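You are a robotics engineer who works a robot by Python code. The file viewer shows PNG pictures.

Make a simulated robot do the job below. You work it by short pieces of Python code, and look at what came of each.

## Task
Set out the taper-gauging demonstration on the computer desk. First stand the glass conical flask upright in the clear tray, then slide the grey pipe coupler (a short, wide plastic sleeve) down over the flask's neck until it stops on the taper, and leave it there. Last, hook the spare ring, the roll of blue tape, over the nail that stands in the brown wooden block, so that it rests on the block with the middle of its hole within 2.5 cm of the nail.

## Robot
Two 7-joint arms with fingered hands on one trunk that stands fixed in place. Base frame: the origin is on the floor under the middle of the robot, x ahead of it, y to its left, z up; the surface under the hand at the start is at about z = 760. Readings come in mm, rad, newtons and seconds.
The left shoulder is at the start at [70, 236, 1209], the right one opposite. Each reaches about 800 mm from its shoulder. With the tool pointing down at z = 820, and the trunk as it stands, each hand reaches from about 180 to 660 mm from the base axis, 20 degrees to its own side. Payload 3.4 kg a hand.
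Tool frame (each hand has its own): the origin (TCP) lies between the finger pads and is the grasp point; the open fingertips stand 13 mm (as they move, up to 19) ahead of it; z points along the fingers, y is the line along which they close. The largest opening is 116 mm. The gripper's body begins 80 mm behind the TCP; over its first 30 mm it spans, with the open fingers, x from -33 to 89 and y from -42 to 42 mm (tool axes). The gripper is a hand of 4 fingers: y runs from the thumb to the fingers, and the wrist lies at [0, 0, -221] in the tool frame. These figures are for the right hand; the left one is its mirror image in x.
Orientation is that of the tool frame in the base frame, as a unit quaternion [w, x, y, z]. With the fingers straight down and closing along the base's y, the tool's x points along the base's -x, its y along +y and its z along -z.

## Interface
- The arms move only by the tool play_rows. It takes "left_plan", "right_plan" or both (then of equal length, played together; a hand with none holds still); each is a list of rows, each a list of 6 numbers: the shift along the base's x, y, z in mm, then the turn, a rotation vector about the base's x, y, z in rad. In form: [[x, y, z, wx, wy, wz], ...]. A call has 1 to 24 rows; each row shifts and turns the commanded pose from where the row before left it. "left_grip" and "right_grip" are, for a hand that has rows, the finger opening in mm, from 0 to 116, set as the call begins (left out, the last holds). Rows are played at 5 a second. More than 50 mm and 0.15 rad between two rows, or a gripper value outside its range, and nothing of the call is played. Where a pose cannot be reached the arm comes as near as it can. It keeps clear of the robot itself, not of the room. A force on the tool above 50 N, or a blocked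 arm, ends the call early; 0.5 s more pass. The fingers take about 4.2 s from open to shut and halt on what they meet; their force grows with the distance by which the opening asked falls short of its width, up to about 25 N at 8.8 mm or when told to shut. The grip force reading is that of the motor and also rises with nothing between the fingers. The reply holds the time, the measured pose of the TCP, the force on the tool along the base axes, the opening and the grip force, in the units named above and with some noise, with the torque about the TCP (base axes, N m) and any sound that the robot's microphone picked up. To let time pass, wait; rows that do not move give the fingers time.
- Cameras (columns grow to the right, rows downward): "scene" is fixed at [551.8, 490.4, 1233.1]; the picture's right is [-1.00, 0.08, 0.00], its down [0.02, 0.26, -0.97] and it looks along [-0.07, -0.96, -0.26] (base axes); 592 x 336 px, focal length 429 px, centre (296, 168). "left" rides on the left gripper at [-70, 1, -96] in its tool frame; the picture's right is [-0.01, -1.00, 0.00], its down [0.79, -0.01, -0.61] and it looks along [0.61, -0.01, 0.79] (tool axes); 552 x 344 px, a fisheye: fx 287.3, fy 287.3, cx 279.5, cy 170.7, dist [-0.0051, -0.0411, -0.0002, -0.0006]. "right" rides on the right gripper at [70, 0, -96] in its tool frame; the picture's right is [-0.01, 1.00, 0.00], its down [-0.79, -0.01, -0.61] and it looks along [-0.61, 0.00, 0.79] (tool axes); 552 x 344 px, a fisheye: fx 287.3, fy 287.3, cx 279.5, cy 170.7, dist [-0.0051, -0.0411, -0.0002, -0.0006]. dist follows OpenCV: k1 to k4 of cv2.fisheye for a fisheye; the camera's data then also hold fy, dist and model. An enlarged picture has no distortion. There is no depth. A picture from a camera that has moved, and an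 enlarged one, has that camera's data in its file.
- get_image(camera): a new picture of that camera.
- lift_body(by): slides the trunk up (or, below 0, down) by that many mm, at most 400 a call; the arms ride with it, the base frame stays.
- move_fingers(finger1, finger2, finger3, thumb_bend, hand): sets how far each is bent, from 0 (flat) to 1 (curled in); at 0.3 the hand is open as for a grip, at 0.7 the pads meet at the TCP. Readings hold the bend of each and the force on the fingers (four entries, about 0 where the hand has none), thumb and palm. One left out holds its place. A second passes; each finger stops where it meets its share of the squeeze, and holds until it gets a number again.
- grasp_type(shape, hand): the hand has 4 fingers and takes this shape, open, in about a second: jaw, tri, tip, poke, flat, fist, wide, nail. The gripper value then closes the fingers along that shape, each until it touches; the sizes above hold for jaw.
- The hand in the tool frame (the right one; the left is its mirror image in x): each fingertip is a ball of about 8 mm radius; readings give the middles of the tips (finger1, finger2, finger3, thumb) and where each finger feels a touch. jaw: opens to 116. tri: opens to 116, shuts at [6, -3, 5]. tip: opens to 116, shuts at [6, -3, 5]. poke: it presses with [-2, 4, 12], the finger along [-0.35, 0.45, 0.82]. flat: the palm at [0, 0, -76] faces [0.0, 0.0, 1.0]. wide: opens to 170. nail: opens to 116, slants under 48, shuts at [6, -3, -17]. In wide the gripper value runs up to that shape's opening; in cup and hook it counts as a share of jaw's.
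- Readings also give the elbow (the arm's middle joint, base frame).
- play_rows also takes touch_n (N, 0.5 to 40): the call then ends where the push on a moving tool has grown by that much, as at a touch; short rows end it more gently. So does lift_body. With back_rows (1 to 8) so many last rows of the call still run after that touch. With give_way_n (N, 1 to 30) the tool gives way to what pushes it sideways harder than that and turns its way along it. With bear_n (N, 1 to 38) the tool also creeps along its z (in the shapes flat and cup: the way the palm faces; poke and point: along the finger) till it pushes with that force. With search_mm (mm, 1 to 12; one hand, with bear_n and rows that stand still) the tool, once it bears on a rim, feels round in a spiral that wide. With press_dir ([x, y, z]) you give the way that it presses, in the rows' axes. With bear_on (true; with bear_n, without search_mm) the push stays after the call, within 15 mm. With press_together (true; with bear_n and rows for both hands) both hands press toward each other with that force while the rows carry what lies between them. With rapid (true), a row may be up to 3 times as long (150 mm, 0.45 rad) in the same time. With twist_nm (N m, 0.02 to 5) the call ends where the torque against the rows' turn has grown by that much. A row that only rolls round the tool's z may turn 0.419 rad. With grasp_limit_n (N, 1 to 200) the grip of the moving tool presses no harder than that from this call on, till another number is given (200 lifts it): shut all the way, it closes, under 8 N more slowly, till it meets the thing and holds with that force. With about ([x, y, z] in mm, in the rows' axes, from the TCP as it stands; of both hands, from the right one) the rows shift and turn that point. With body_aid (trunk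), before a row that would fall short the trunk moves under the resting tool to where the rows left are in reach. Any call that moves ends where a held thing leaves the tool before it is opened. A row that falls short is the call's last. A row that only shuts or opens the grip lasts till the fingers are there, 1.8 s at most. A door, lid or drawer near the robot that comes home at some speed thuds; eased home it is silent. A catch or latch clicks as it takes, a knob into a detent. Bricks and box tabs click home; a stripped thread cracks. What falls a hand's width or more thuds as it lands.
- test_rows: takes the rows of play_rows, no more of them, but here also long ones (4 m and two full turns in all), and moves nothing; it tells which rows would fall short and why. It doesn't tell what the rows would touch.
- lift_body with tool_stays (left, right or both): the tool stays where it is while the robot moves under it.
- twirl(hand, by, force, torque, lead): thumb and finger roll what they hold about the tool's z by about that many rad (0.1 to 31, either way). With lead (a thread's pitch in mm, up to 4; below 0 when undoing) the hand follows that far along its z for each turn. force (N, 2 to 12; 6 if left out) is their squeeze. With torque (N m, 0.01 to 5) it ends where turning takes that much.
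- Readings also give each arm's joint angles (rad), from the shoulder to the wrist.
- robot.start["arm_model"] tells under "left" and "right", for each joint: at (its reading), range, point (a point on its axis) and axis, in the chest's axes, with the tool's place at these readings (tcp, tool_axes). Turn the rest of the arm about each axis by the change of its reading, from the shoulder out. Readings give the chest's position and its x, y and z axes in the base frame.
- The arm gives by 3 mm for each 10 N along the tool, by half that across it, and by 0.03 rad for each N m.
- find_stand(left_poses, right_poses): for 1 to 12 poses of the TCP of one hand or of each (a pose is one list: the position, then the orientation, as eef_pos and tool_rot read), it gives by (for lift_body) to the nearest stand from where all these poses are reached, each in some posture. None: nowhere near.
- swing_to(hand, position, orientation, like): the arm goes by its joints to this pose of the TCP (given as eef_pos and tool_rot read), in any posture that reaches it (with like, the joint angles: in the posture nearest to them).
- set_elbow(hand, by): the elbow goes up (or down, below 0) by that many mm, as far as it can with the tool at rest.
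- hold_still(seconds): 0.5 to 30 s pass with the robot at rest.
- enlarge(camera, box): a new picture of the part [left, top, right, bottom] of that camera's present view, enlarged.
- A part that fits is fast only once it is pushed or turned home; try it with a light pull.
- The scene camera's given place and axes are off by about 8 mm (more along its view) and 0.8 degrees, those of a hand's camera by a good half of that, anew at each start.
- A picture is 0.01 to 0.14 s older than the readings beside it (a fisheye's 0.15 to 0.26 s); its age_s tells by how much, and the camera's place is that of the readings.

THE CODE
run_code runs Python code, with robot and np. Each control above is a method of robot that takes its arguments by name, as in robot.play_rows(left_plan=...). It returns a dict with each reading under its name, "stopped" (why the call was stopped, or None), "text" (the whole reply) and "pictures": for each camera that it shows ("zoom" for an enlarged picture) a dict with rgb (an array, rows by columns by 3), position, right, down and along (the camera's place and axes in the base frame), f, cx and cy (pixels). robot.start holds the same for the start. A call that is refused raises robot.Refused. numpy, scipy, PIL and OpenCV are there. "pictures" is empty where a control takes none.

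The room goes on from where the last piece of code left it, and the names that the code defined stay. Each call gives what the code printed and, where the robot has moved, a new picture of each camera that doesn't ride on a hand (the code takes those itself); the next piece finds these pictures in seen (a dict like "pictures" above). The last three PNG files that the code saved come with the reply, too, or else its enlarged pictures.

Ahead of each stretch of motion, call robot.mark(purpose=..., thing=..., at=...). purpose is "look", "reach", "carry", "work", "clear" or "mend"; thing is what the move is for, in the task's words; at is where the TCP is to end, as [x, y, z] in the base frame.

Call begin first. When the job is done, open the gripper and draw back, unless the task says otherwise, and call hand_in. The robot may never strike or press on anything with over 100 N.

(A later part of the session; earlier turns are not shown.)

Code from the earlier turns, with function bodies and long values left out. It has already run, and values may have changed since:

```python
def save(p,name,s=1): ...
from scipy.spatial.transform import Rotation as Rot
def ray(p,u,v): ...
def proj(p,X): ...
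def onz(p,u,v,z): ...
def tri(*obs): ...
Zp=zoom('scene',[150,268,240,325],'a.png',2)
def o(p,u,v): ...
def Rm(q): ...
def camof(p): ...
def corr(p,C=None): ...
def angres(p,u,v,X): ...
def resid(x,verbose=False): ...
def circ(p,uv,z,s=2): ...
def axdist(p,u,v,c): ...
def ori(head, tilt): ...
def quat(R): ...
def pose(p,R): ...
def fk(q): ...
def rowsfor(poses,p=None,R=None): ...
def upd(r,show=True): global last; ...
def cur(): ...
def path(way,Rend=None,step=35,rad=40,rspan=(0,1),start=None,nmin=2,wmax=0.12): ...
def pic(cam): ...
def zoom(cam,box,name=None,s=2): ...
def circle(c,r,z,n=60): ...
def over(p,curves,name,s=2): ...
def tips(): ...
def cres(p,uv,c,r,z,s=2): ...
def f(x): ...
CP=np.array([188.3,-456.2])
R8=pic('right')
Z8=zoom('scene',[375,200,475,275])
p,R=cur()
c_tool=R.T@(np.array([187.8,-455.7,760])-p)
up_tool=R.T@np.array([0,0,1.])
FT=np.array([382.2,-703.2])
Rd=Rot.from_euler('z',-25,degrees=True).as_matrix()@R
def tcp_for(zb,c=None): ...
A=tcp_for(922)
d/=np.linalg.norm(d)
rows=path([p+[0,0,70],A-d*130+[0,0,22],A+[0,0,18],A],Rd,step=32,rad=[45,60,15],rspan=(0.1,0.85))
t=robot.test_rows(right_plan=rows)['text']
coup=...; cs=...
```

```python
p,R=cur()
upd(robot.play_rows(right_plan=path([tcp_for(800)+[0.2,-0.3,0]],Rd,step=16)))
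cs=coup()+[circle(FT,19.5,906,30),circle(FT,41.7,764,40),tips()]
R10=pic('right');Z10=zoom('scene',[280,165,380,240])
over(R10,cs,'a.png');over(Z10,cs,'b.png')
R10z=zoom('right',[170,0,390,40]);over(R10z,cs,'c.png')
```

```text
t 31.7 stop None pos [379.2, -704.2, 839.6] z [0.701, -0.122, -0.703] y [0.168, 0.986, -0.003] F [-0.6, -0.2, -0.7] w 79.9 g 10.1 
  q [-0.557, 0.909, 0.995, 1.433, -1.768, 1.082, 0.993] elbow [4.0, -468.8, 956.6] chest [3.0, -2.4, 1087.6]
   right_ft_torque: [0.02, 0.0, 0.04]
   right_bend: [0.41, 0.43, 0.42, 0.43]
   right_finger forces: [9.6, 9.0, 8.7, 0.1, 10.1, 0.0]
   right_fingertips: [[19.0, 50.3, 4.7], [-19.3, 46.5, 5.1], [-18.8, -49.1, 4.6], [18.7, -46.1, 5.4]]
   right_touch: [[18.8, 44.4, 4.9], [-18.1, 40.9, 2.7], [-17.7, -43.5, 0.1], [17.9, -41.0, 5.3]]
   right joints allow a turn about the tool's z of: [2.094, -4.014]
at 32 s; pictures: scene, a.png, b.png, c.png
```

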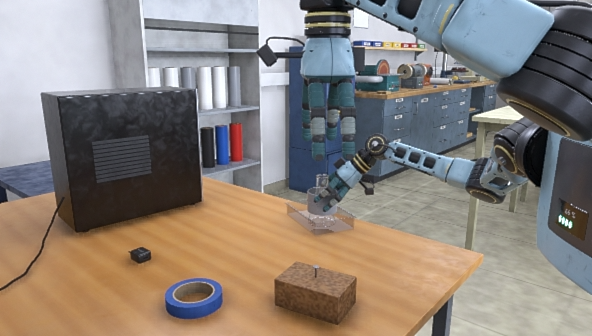

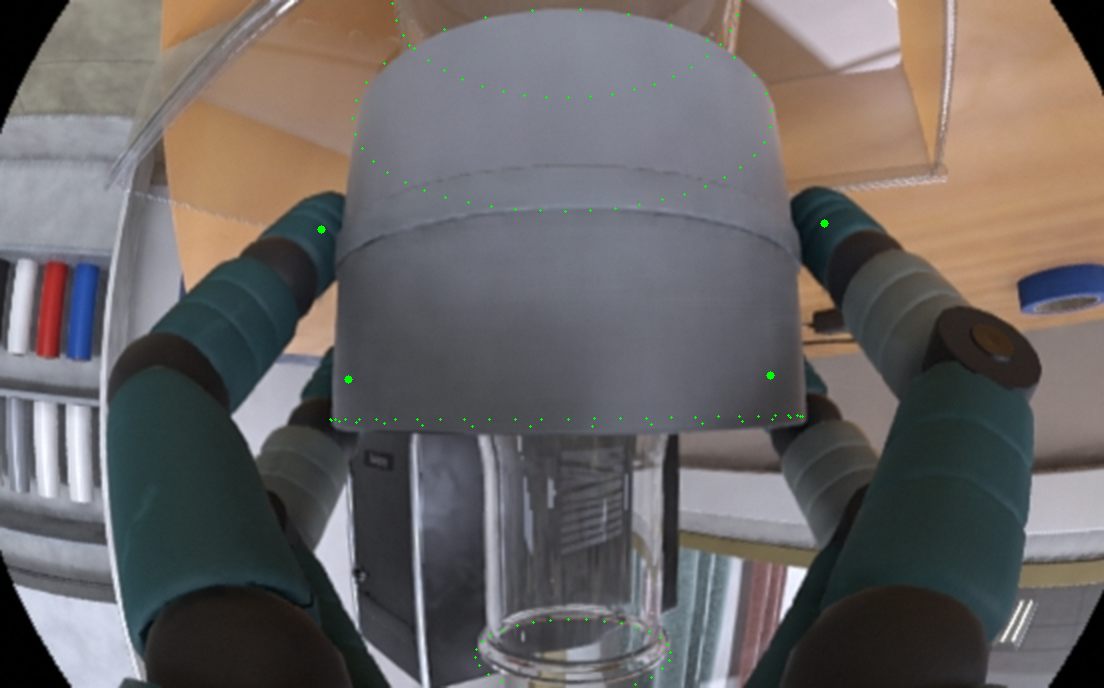

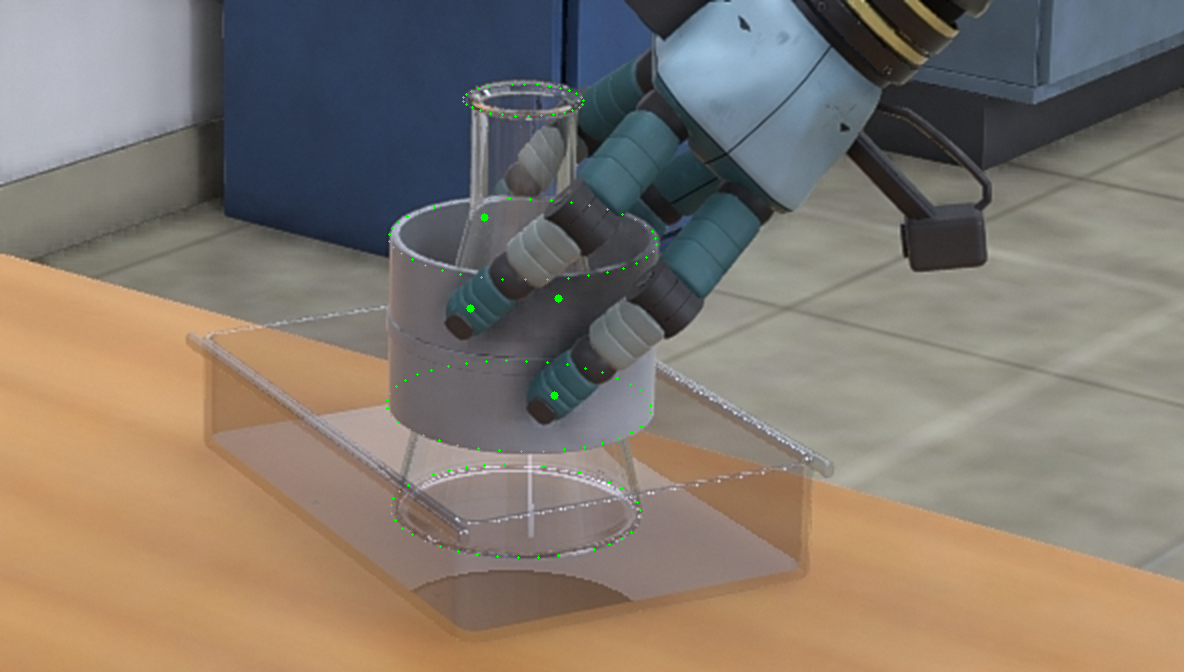

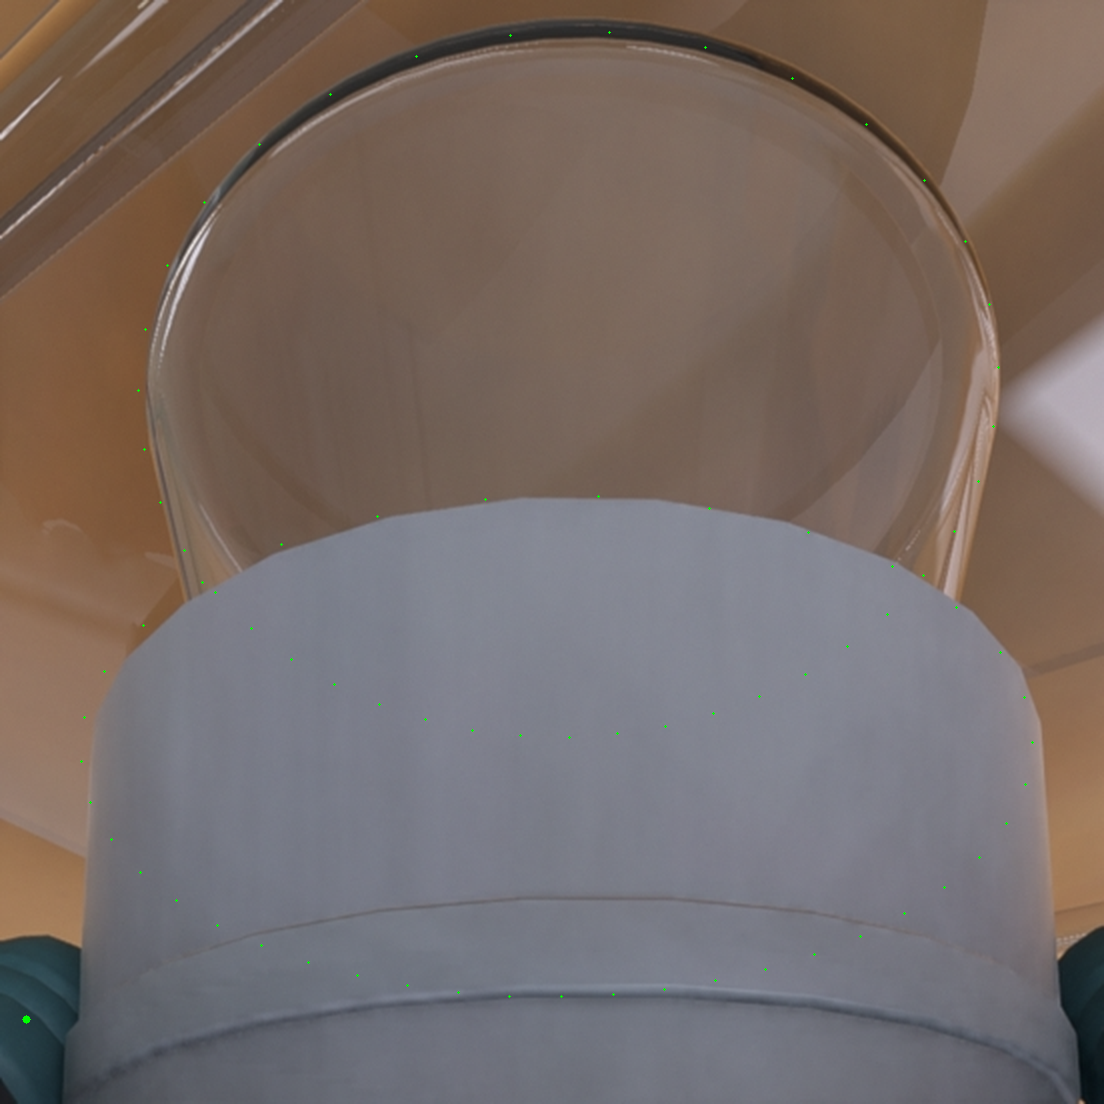

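```python
upd(robot.play_rows(right_plan=[[0.15,0.2,-4.5,0,0,0]]*3+[[0,0,-3,0,0,0]]*2+[[0,0,-1.5,0,0,0]]*13,touch_n=3))
cs=coup()+[circle(FT,19.5,906,30),circle(FT,41.7,764,40),tips()]
R11=pic('right');Z11=zoom('scene',[280,165,380,240])
over(R11,cs,'a.png');save(Z11,'b.png',2)
R11z=zoom('right',[170,0,390,70],'c.png')
print(coup()[0][0])
```

```text
t 34.6 stop stopped in row 12 (right hand): the force on the tool changed by as much as was asked; the commanded pose now lies on the row's line, as far along as the tool got pos [380.1, -703.6, 815.8] z [0.701, -0.122, -0.703] y [0.168, 0.986, -0.003] F [-0.2, 0.1, 0.6] w 79.9 g 10.8 
  q [-0.538, 0.887, 0.941, 1.405, -1.766, 1.031, 0.956] elbow [4.1, -463.2, 944.9] chest [2.8, -2.1, 1087.6]
   right_ft_torque: [-0.03, -0.01, 0.02]
   right_bend: [0.41, 0.43, 0.42, 0.43]
   right_finger forces: [9.6, 9.2, 9.1, 0.0, 10.2, 0.0]
   right_fingertips: [[19.0, 50.3, 4.7], [-19.3, 46.5, 5.1], [-18.8, -49.1, 4.6], [18.7, -46.1, 5.4]]
   right_touch: [[19.7, 44.6, 5.0], [-18.3, 41.3, 3.0], [-17.7, -44.4, 0.3], [18.3, -40.8, 4.9]]
   right joints allow a turn about the tool's z of: [2.094, -3.84]
   stopped in row 12 (right hand): the force on the tool changed by as much as was asked; the commanded pose now lies on the row's line, as far along as the tool got
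[ 426.34 -703.91  776.91]
at 35 s; pictures: scene, a.png, b.png, c.png
```

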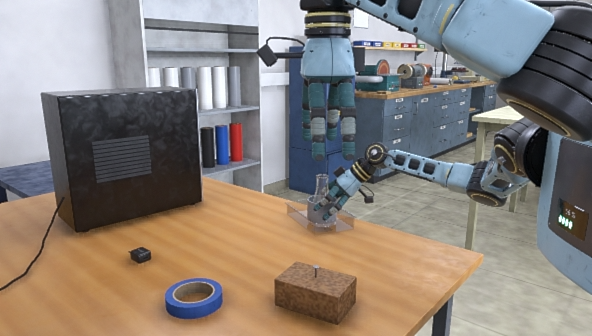

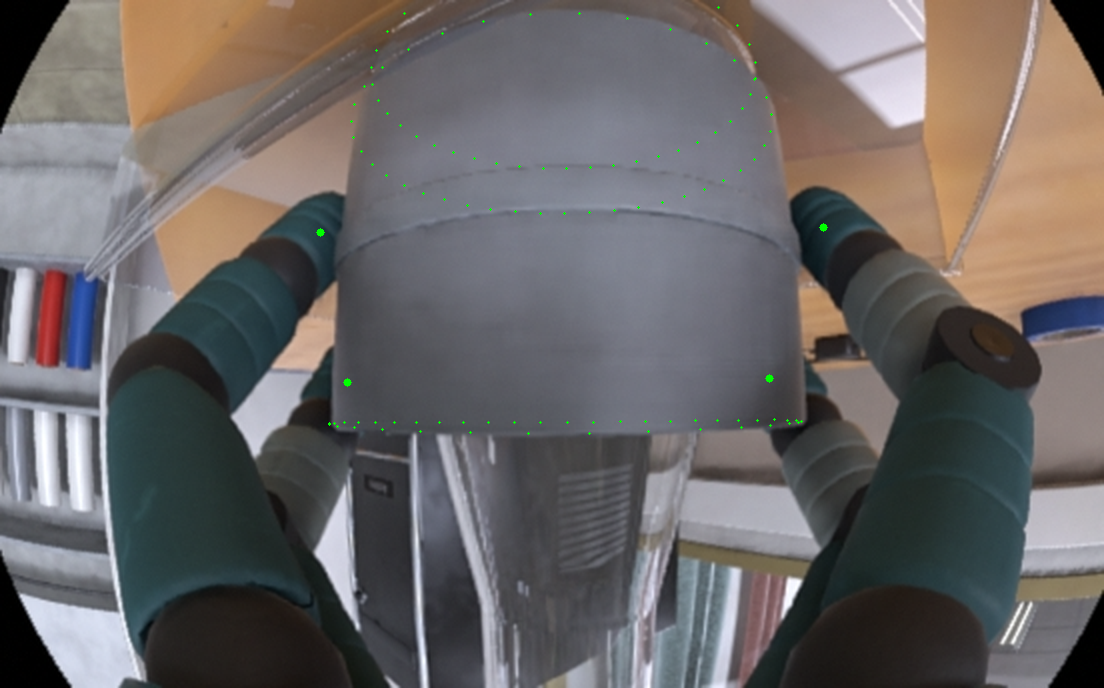

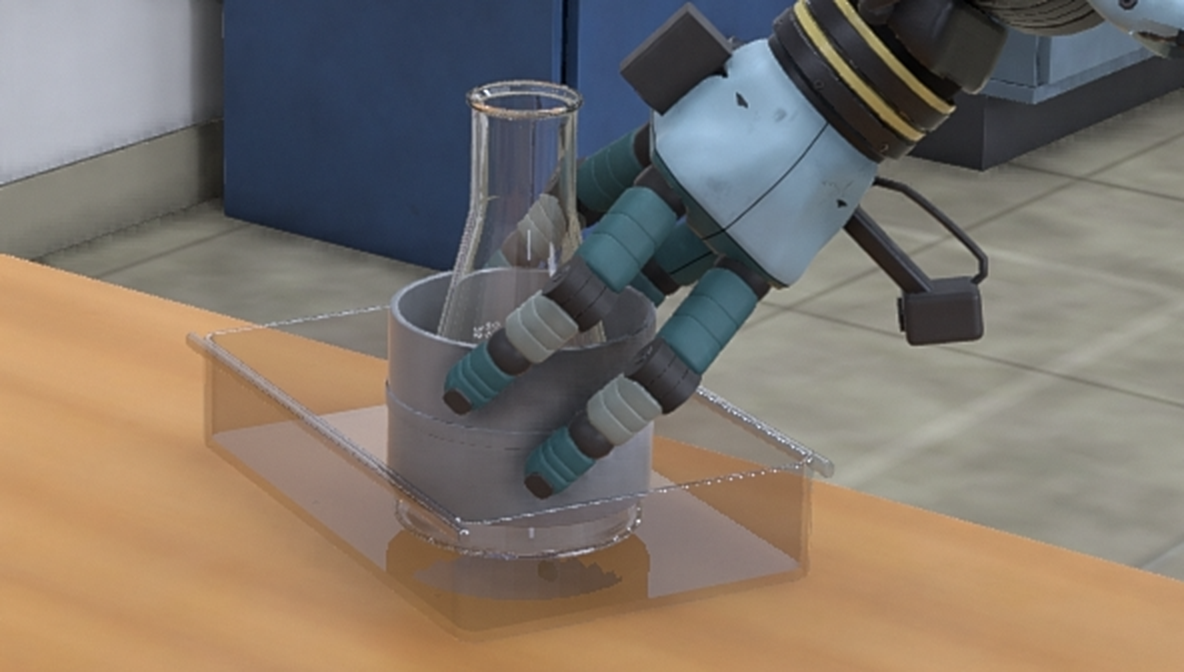

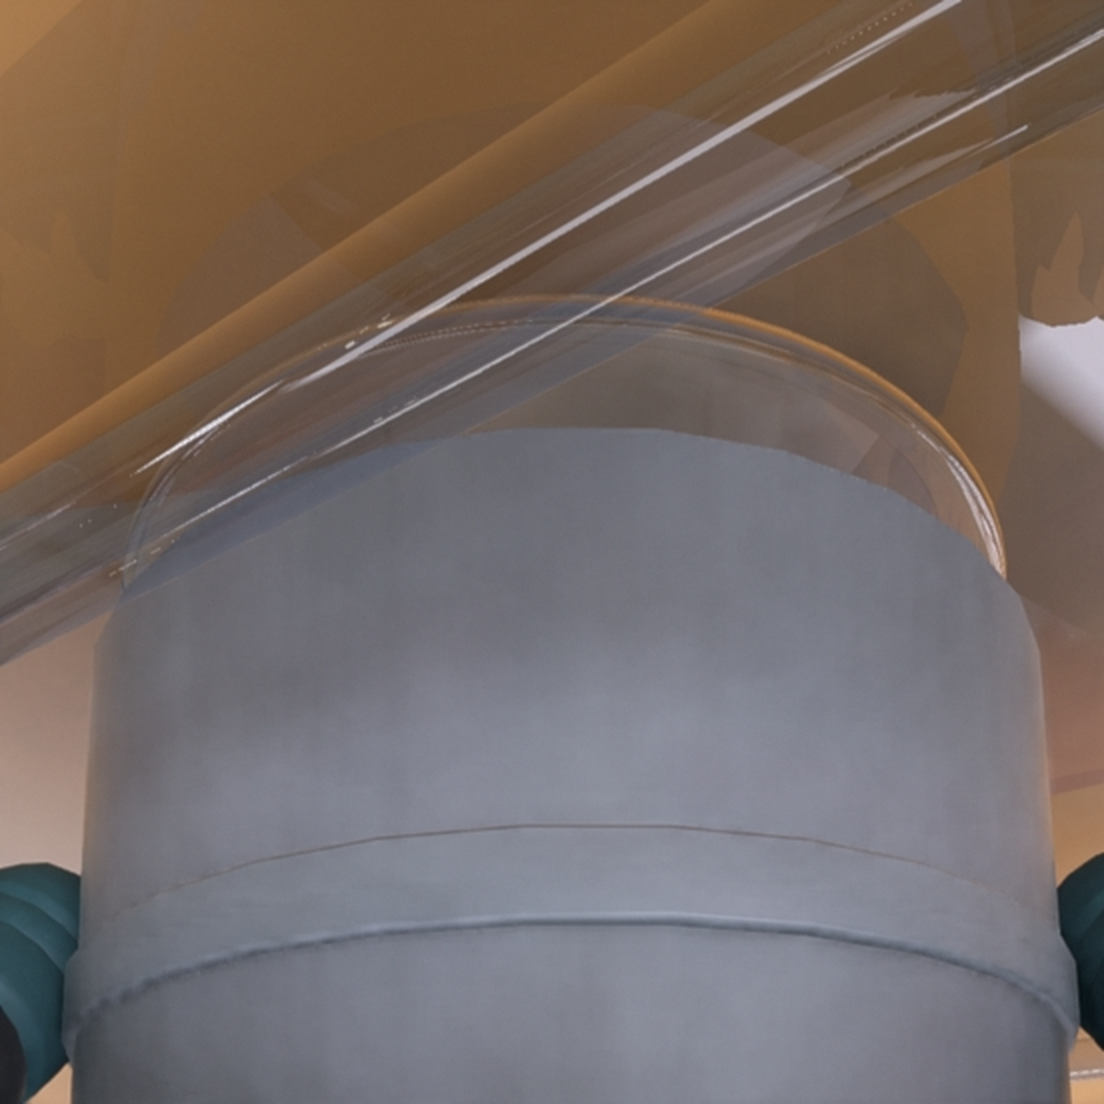

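```python
robot.mark(purpose='clear',thing='grey pipe coupler',at=[380,-704,816])
upd(robot.play_rows(right_plan=[[0]*6],right_grip=102))
Z12=zoom('scene',[280,165,380,240],'b.png');R12=pic('right');save(R12,'a.png',2)
TP=np.array([697.2,-295.5]);Rt_=ori(-5,17);ht=np.array([np.cos(np.radians(-5)),np.sin(np.radians(-5)),0])
Gt=np.r_[TP,775.3]-3*ht-5*Rt_[:,2];pret=Gt+[0,0,48]-8*ht
p,R=cur();hh=np.array([np.cos(np.radians(-10)),np.sin(np.radians(-10)),0])
rows=path([p-55*hh+[0,0,165],pret+[-25,-30,50],pret],Rt_,step=36,rad=[40,45],rspan=(0.25,0.95))
print(len(rows),robot.test_rows(right_plan=rows)['text']);print(np.cumsum(np.array(rows)[:,:3],0)+p)
print(robot.test_rows(right_plan=rowsfor([(p-55*hh+[0,0,150],R),(pret,Rt_),(Gt,Rt_),(Gt+[0,0,100],Rt_),([450,-271,890],Rt_),([450,-271,840],Rt_)],p,R))['text'])
for uv in [(825,515),(902,455)]:
    d=onz(corr(Zp),uv[0]/2,uv[1]/2,760)[:2]-TP;print(np.linalg.norm(d),np.degrees(np.arctan2(d[1],d[0])))
```

```text
t 35.6 stop None pos [380.1, -703.6, 815.4] z [0.701, -0.122, -0.703] y [0.168, 0.986, -0.003] F [-0.1, -0.4, 0.6] w 104.3 g 0.0 
  q [-0.539, 0.887, 0.939, 1.405, -1.766, 1.031, 0.956] elbow [4.1, -463.2, 944.9] chest [2.9, -2.2, 1087.6]
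   right_mean force: [0.12, -0.17, 0.4]
   right_ft_torque: [-0.01, -0.04, 0.02]
   right_bend: [0.34, 0.35, 0.35, 0.34]
   right_finger forces: [0.0, 0.0, 0.0, 0.0, 0.0, 0.0]
   right_fingertips: [[19.2, 59.8, 5.2], [-19.0, 58.7, 4.9], [-18.5, -59.5, 4.8], [19.3, -59.5, 5.0]]
   right joints allow a turn about the tool's z of: [2.094, -3.84]
23 every row is in reach
right fingertips at the last pose, as now bent (base frame): [[674.0, -233.0, 818.0], [710.0, -237.0, 829.0], [699.0, -354.0, 829.0], [663.0, -352.0, 817.0]]
[[ 377.3  -703.11  823.93]
 [ 370.5  -701.91  844.64]
 [ 359.7  -700.    877.53]
 [ 348.91 -698.1   910.42]
 [ 338.13 -696.17  943.32]
 [ 338.29 -682.46  972.15]
 [ 360.09 -656.23  969.93]
 [ 382.86 -631.03  962.95]
 [ 405.62 -605.82  955.98]
 [ 428.38 -580.62  949.  ]
 [ 451.15 -555.41  942.02]
 [ 473.91 -530.21  935.05]
 [ 496.68 -505.01  928.07]
 [ 519.44 -479.8   921.09]
 [ 542.2  -454.6   914.12]
 [ 564.97 -429.4   907.14]
 [ 587.73 -404.19  900.16]
 [ 610.5  -378.99  893.19]
 [ 633.24 -353.8   886.11]
 [ 654.62 -329.8   873.44]
 [ 672.33 -309.3   852.  ]
 [ 681.24 -298.66  835.17]
 [ 684.79 -294.41  828.08]]
every row is in reach
right fingertips at the last pose, as now bent (base frame): [[438.0, -209.0, 830.0], [475.0, -213.0, 841.0], [464.0, -331.0, 841.0], [428.0, -329.0, 830.0]]
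55.76004073298241 142.00880489228862
57.8073488704159 162.3778696484254
at 36 s; pictures: scene, b.png, a.png
```

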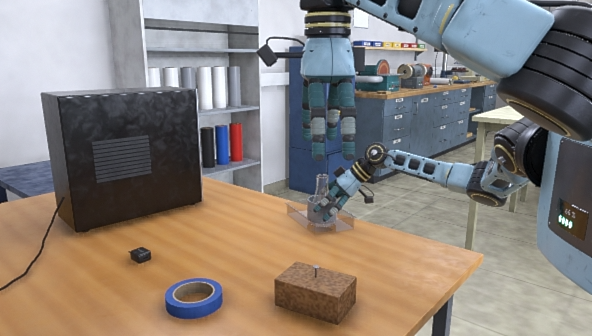

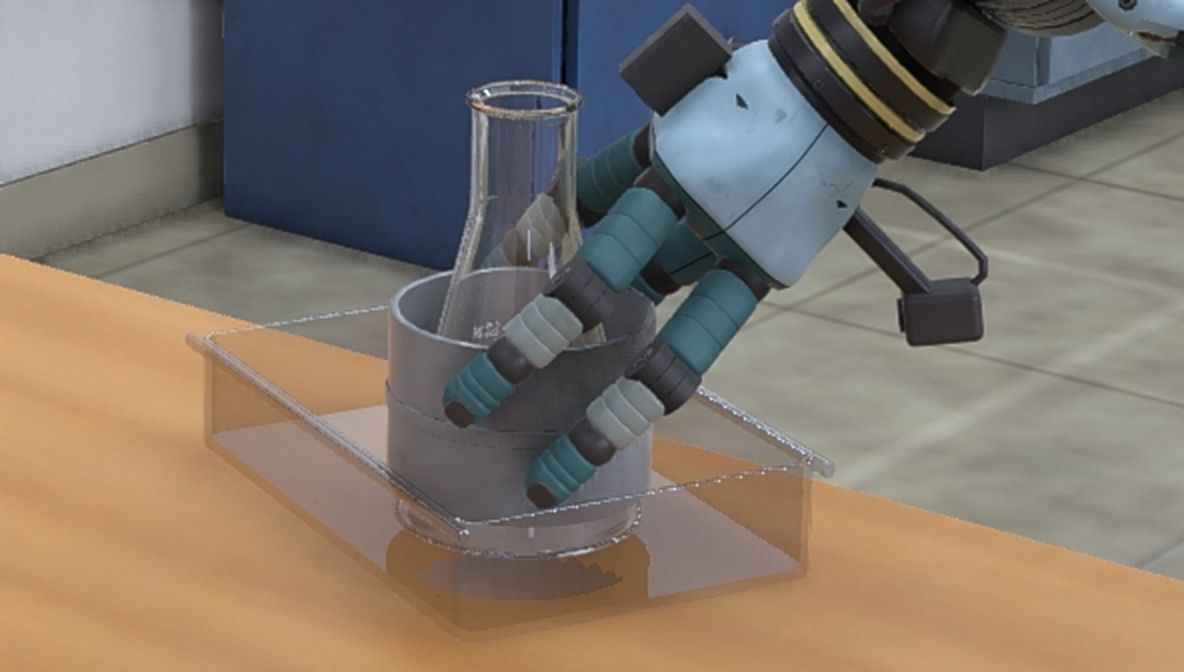

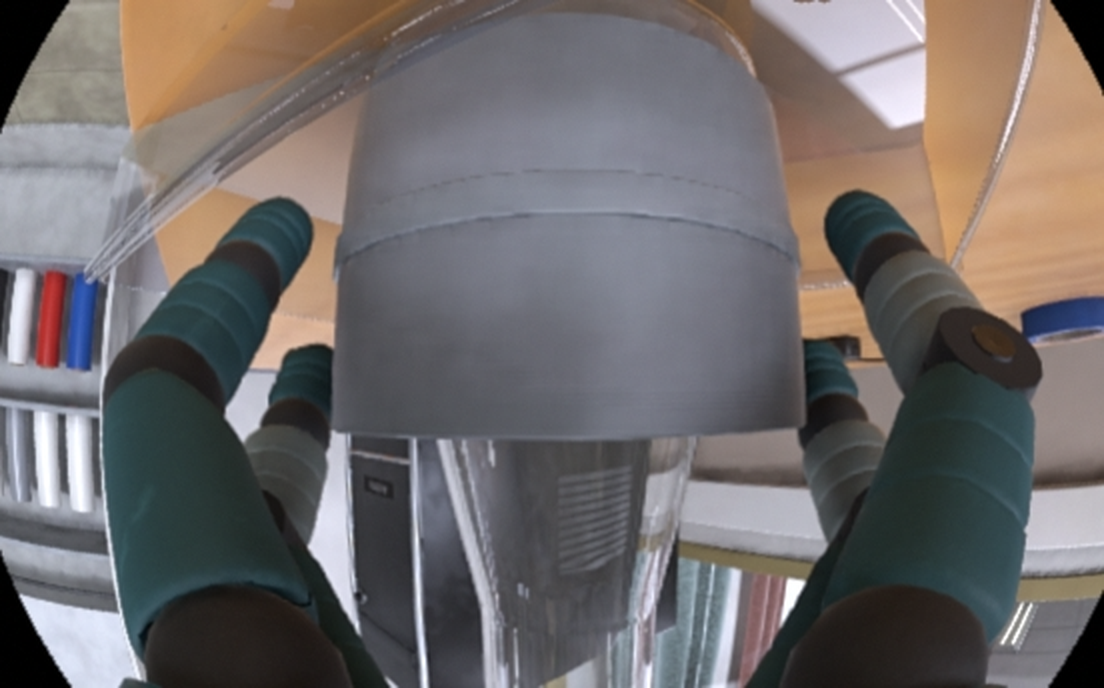

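```python
robot.mark(purpose='reach',thing='roll of blue tape',at=[float(v) for v in Gt.round()])
upd(robot.play_rows(right_plan=rows,right_grip=116))
R13=pic('right');Z13=zoom('scene',[135,245,255,325])
cs=[circle(TP,56,784.6,50),circle(TP,37.8,784.6,40),circle(TP,56,760,50),circle(TP,37.8,760,40),tips()]
over(R13,cs,'a.png');over(Z13,cs,'b.png')
R13z=zoom('right',[170,10,395,190],'c.png')
```

```text
t 41.4 stop None pos [683.9, -293.7, 827.4] z [0.294, -0.023, -0.956] y [0.088, 0.996, 0.003] F [0.2, -0.2, -0.6] w 115.9 g 0.0 
  q [1.161, 0.407, -0.738, 0.841, -2.382, 1.466, 1.855] elbow [316.8, -325.5, 1002.8] chest [4.7, -1.8, 1088.4]
   right_ft_torque: [0.01, 0.02, 0.01]
   right_bend: [0.3, 0.3, 0.3, 0.26]
   right_finger forces: [0.1, 0.0, 0.1, 0.0, 0.0, 0.1]
   right_fingertips: [[18.6, 65.1, 4.9], [-18.4, 65.8, 4.8], [-20.3, -66.4, 4.9], [19.1, -66.3, 4.6]]
   right joints allow a turn about the tool's z of: [1.222, -4.887]
at 41 s; pictures: scene, a.png, b.png, c.png
```

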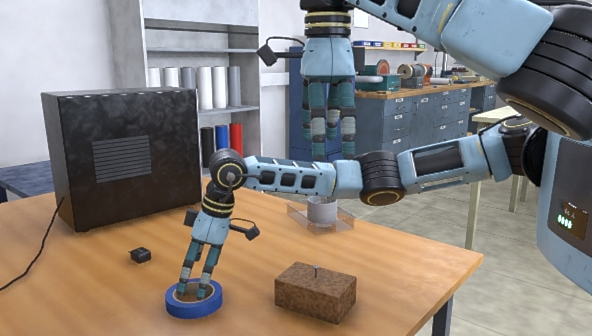

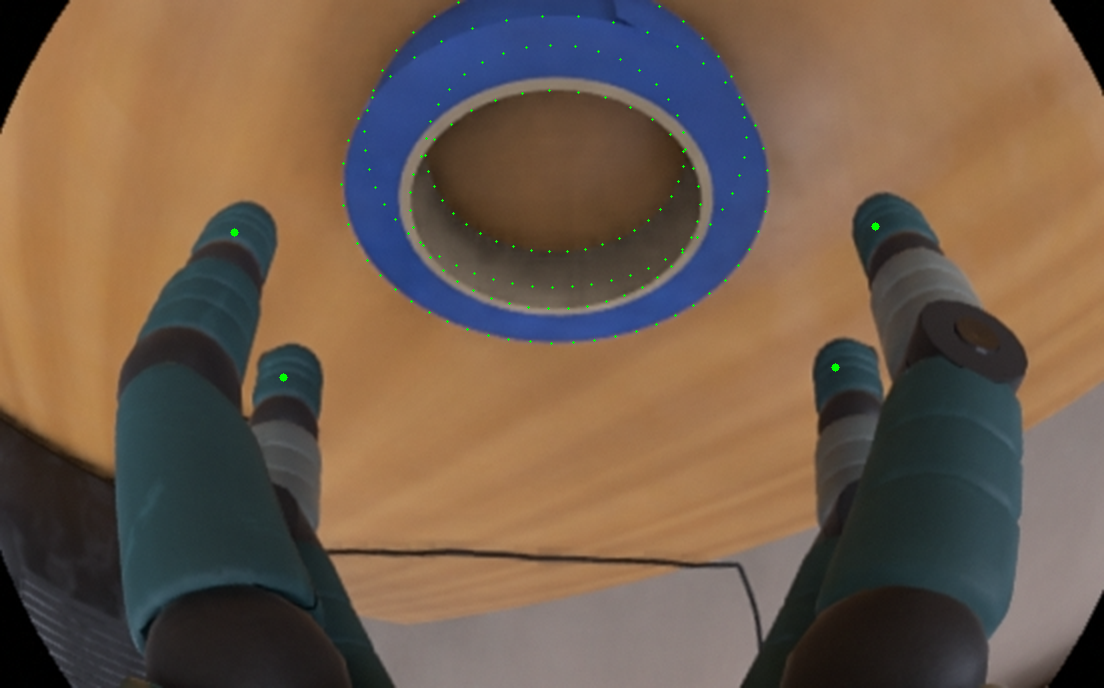

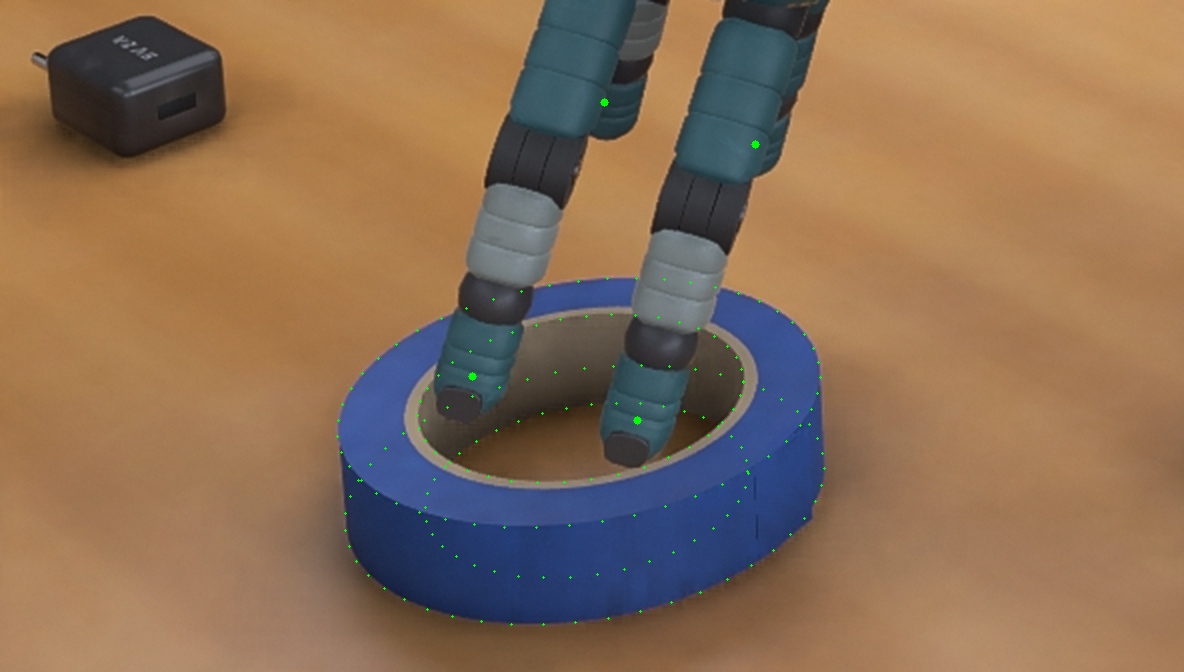

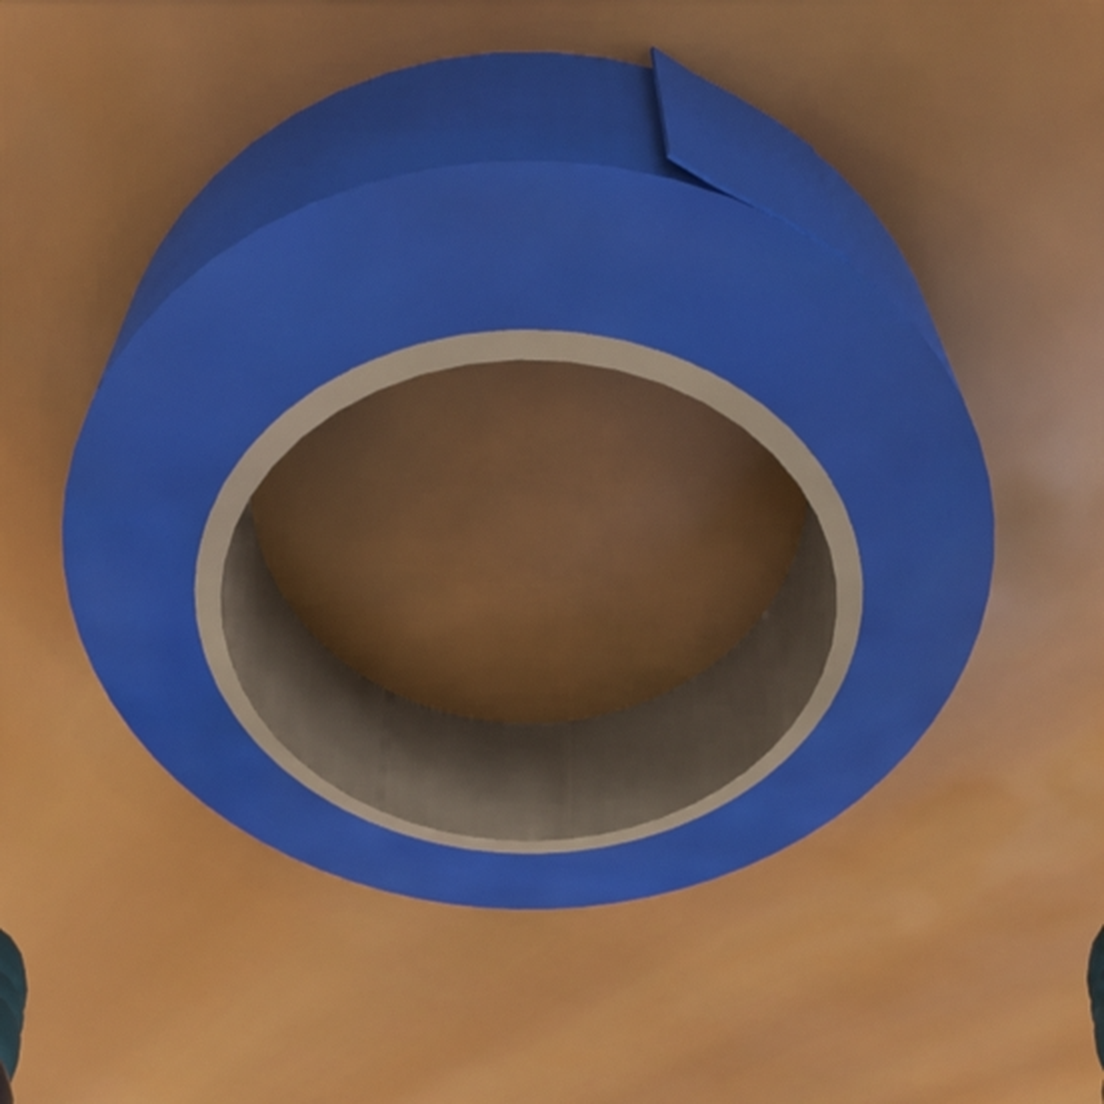

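```python
Gt2=Gt+[0.5,-0.8,0.3]
rows=path([Gt2+[0,0,22],Gt2],Rt_,step=9,rad=8)
upd(robot.play_rows(right_plan=rows,touch_n=4))
R14=pic('right');Z14=zoom('scene',[135,250,255,330])
cs=[circle(TP,56,784.6,50),tips()]
over(R14,cs,'a.png');over(Z14,cs,'b.png');print(tips())
```

```text
t 45.2 stop None pos [693.8, -295.7, 781.1] z [0.29, -0.026, -0.957] y [0.085, 0.996, -0.001] F [-0.1, -0.9, 0.0] w 115.9 g 0.0 
  q [1.171, 0.323, -0.763, 0.614, -2.391, 1.312, 1.782] elbow [324.1, -303.2, 1006.0] chest [4.8, -1.7, 1088.4]
   right_ft_torque: [0.0, -0.03, 0.02]
   right_bend: [0.3, 0.3, 0.3, 0.26]
   right_finger forces: [0.0, 0.0, 0.0, 0.0, 0.0, 0.0]
   right_fingertips: [[18.6, 65.1, 4.9], [-18.4, 65.8, 4.8], [-20.3, -66.4, 4.9], [19.1, -66.3, 4.6]]
   right joints allow a turn about the tool's z of: [1.222, -4.712]
[[ 683.03 -229.46  770.9 ]
 [ 718.33 -231.75  781.77]
 [ 708.92 -363.63  782.42]
 [ 671.29 -360.33  771.24]]
at 45 s; pictures: scene, a.png, b.png
```

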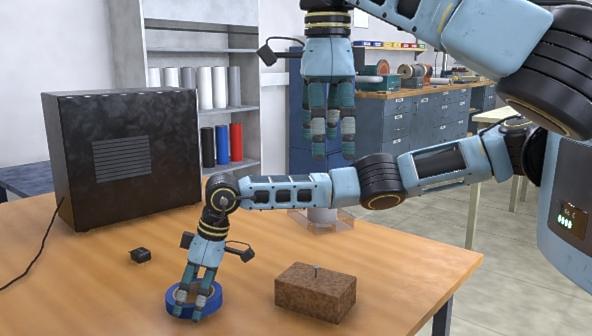

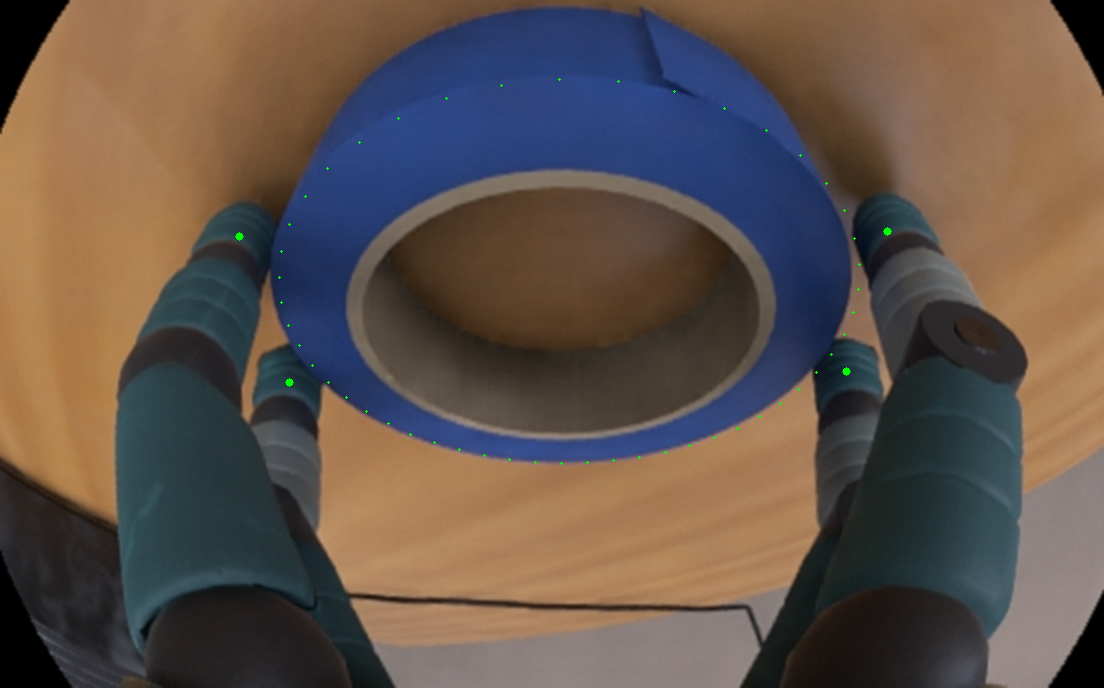

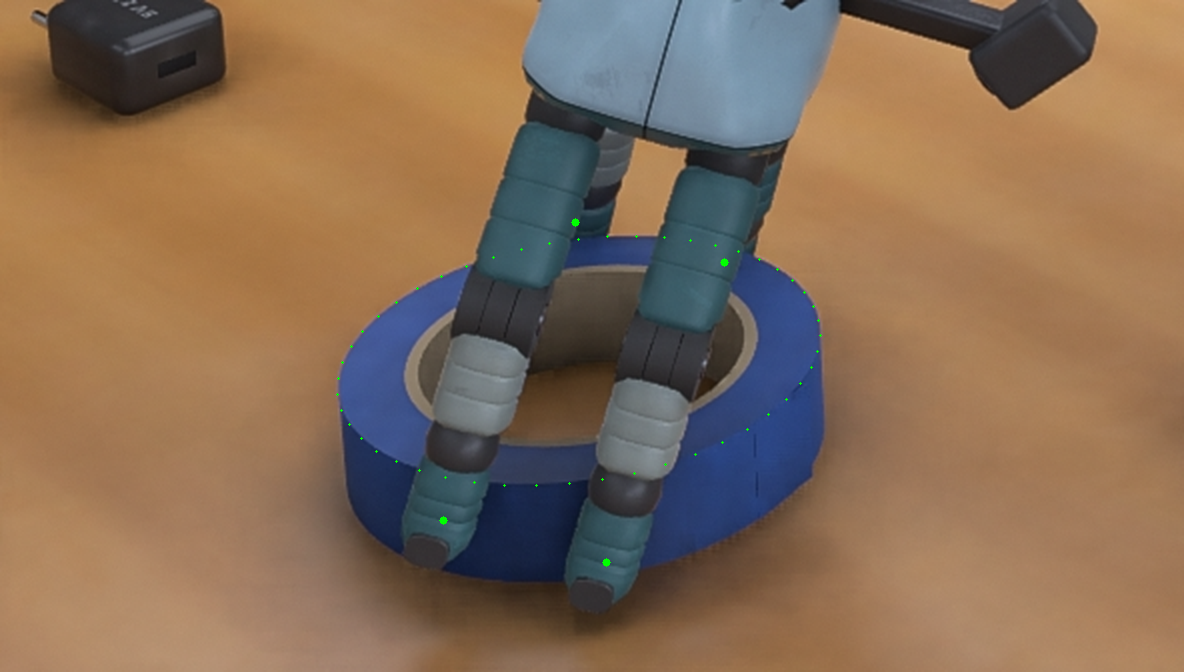

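```python
upd(robot.play_rows(right_plan=[[0,-0.3,-1.3,0,0,0],[0]*6,[0]*6,[0]*6],right_grip=0,grasp_limit_n=10))
R15=pic('right');Z15=zoom('scene',[135,250,255,330])
cs=[circle(TP,56,784.6,50),tips()]
over(R15,cs,'a.png');over(Z15,cs,'b.png');print(tips())
```

```text
t 46.5 stop None pos [694.6, -295.9, 779.7] z [0.288, -0.026, -0.957] y [0.085, 0.996, -0.002] F [0.2, -0.3, 0.9] w 101.9 g 10.3 
  q [1.171, 0.321, -0.764, 0.609, -2.391, 1.311, 1.78] elbow [324.1, -303.2, 1006.0] chest [4.7, -1.7, 1088.4]
   right_mean force: [-0.25, -0.13, 0.05]
   right_ft_torque: [0.0, 0.1, 0.02]
   right_bend: [0.36, 0.34, 0.34, 0.36]
   right_finger forces: [7.8, 10.4, 9.0, 0.0, 9.4, 0.0]
   right_fingertips: [[19.5, 57.0, 4.3], [-19.2, 59.8, 4.6], [-19.3, -60.7, 6.0], [19.2, -57.0, 4.7]]
   right_touch: [[15.9, 51.6, 7.0], [-17.7, 54.0, -0.2], [-18.1, -53.8, 0.0], [16.5, -52.4, 5.9]]
   right joints allow a turn about the tool's z of: [1.222, -4.712]
[[ 682.09 -237.64  769.85]
 [ 719.33 -237.99  780.76]
 [ 709.57 -358.1   779.64]
 [ 672.79 -351.26  769.74]]
at 47 s; pictures: scene, a.png, b.png
```

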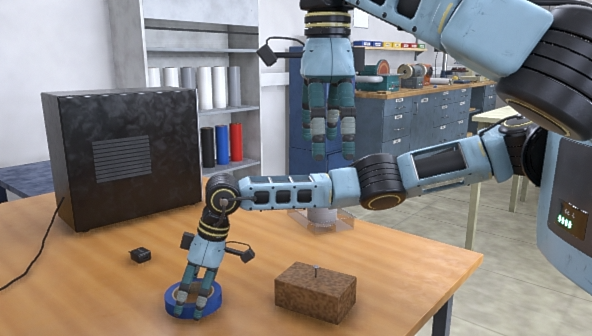

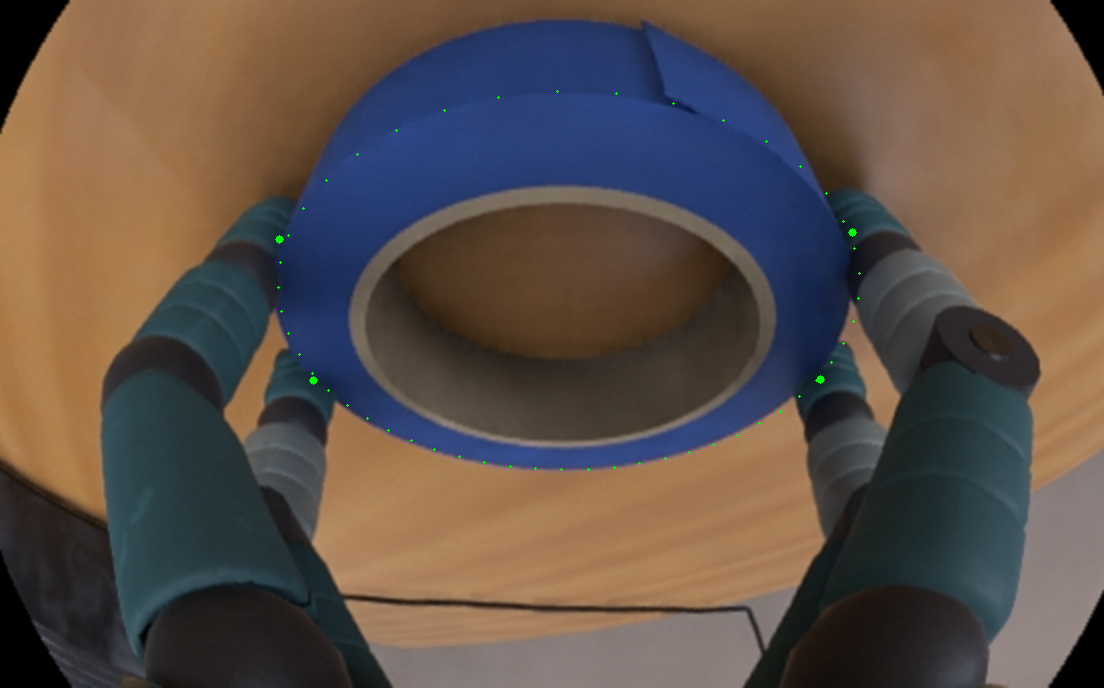

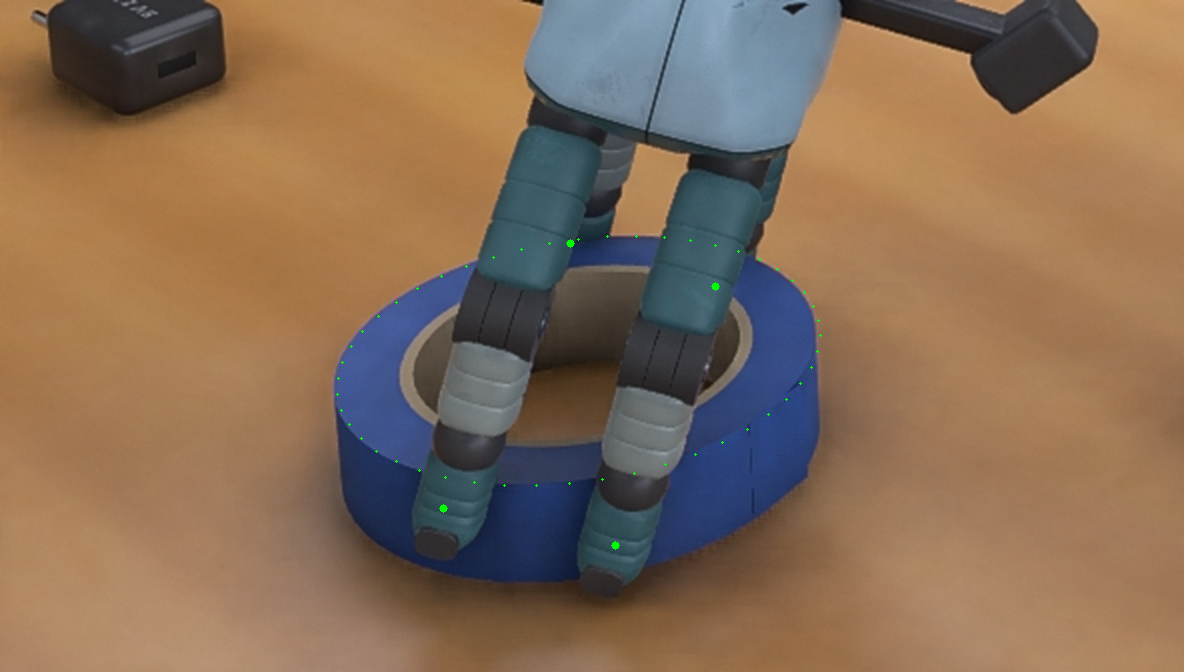

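```python
p,R=cur();off=p-np.array([698.2,-295.5,760]);N=np.array([454.7,-271.2])
B=np.r_[N,831]+off
rows=path([p+[-4,0,112],B+[0,0,45],B],R,step=28,rad=[65,28])
t=robot.test_rows(right_plan=rows)['text'];print(len(rows),t);print(np.cumsum(np.array(rows)[:,:3],0)+p-off)
if t.startswith('every'):
    robot.mark(purpose='carry',thing='roll of blue tape',at=[float(v) for v in (B-[0,0,11]).round()])
    upd(robot.play_rows(right_plan=rows))
    R16=pic('right');Z16=zoom('scene',[255,235,375,325])
    cs=[circle(N,56,831+24.6,50),circle(N,6,844,12),tips()]
    over(R16,cs,'a.png');over(Z16,cs,'b.png')
```

```text
16 every row is in reach
right fingertips at the last pose, as now bent (base frame): [[439.0, -214.0, 840.0], [475.0, -214.0, 851.0], [465.0, -334.0, 850.0], [429.0, -327.0, 840.0]]
[[ 697.96 -295.5   766.84]
 [ 697.36 -295.5   783.47]
 [ 696.32 -295.49  809.86]
 [ 691.3  -295.07  835.68]
 [ 676.95 -293.7   857.46]
 [ 653.97 -291.41  869.78]
 [ 627.97 -288.78  873.11]
 [ 601.69 -286.11  873.55]
 [ 575.41 -283.45  873.98]
 [ 549.13 -280.78  874.42]
 [ 522.85 -278.11  874.86]
 [ 496.57 -275.45  875.3 ]
 [ 470.45 -272.8   873.97]
 [ 455.15 -271.25  854.46]
 [ 454.7  -271.2   837.85]
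 [ 454.7  -271.2   831.  ]]
t 50.9 stop None pos [450.5, -270.9, 850.8] z [0.288, -0.024, -0.957] y [0.085, 0.996, 0.0] F [0.3, 0.6, -0.1] w 101.9 g 10.1 
  q [0.639, 1.089, -0.62, 2.192, -2.089, 1.672, 2.478] elbow [173.3, -469.4, 988.6] chest [3.7, -0.7, 1088.1]
   right_ft_torque: [-0.02, 0.0, 0.01]
   right_bend: [0.36, 0.34, 0.34, 0.36]
   right_finger forces: [7.7, 10.5, 9.1, 0.1, 9.5, 0.0]
   right_fingertips: [[19.5, 57.0, 4.3], [-19.2, 59.8, 4.6], [-18.6, -60.2, 5.2], [19.2, -57.0, 4.7]]
   right_touch: [[15.7, 52.8, 5.7], [-17.7, 53.8, -0.3], [-18.2, -54.4, 0.1], [15.4, -51.6, 5.6]]
   right joints allow a turn about the tool's z of: [0.698, -5.585]
at 51 s; pictures: scene, a.png, b.png
```

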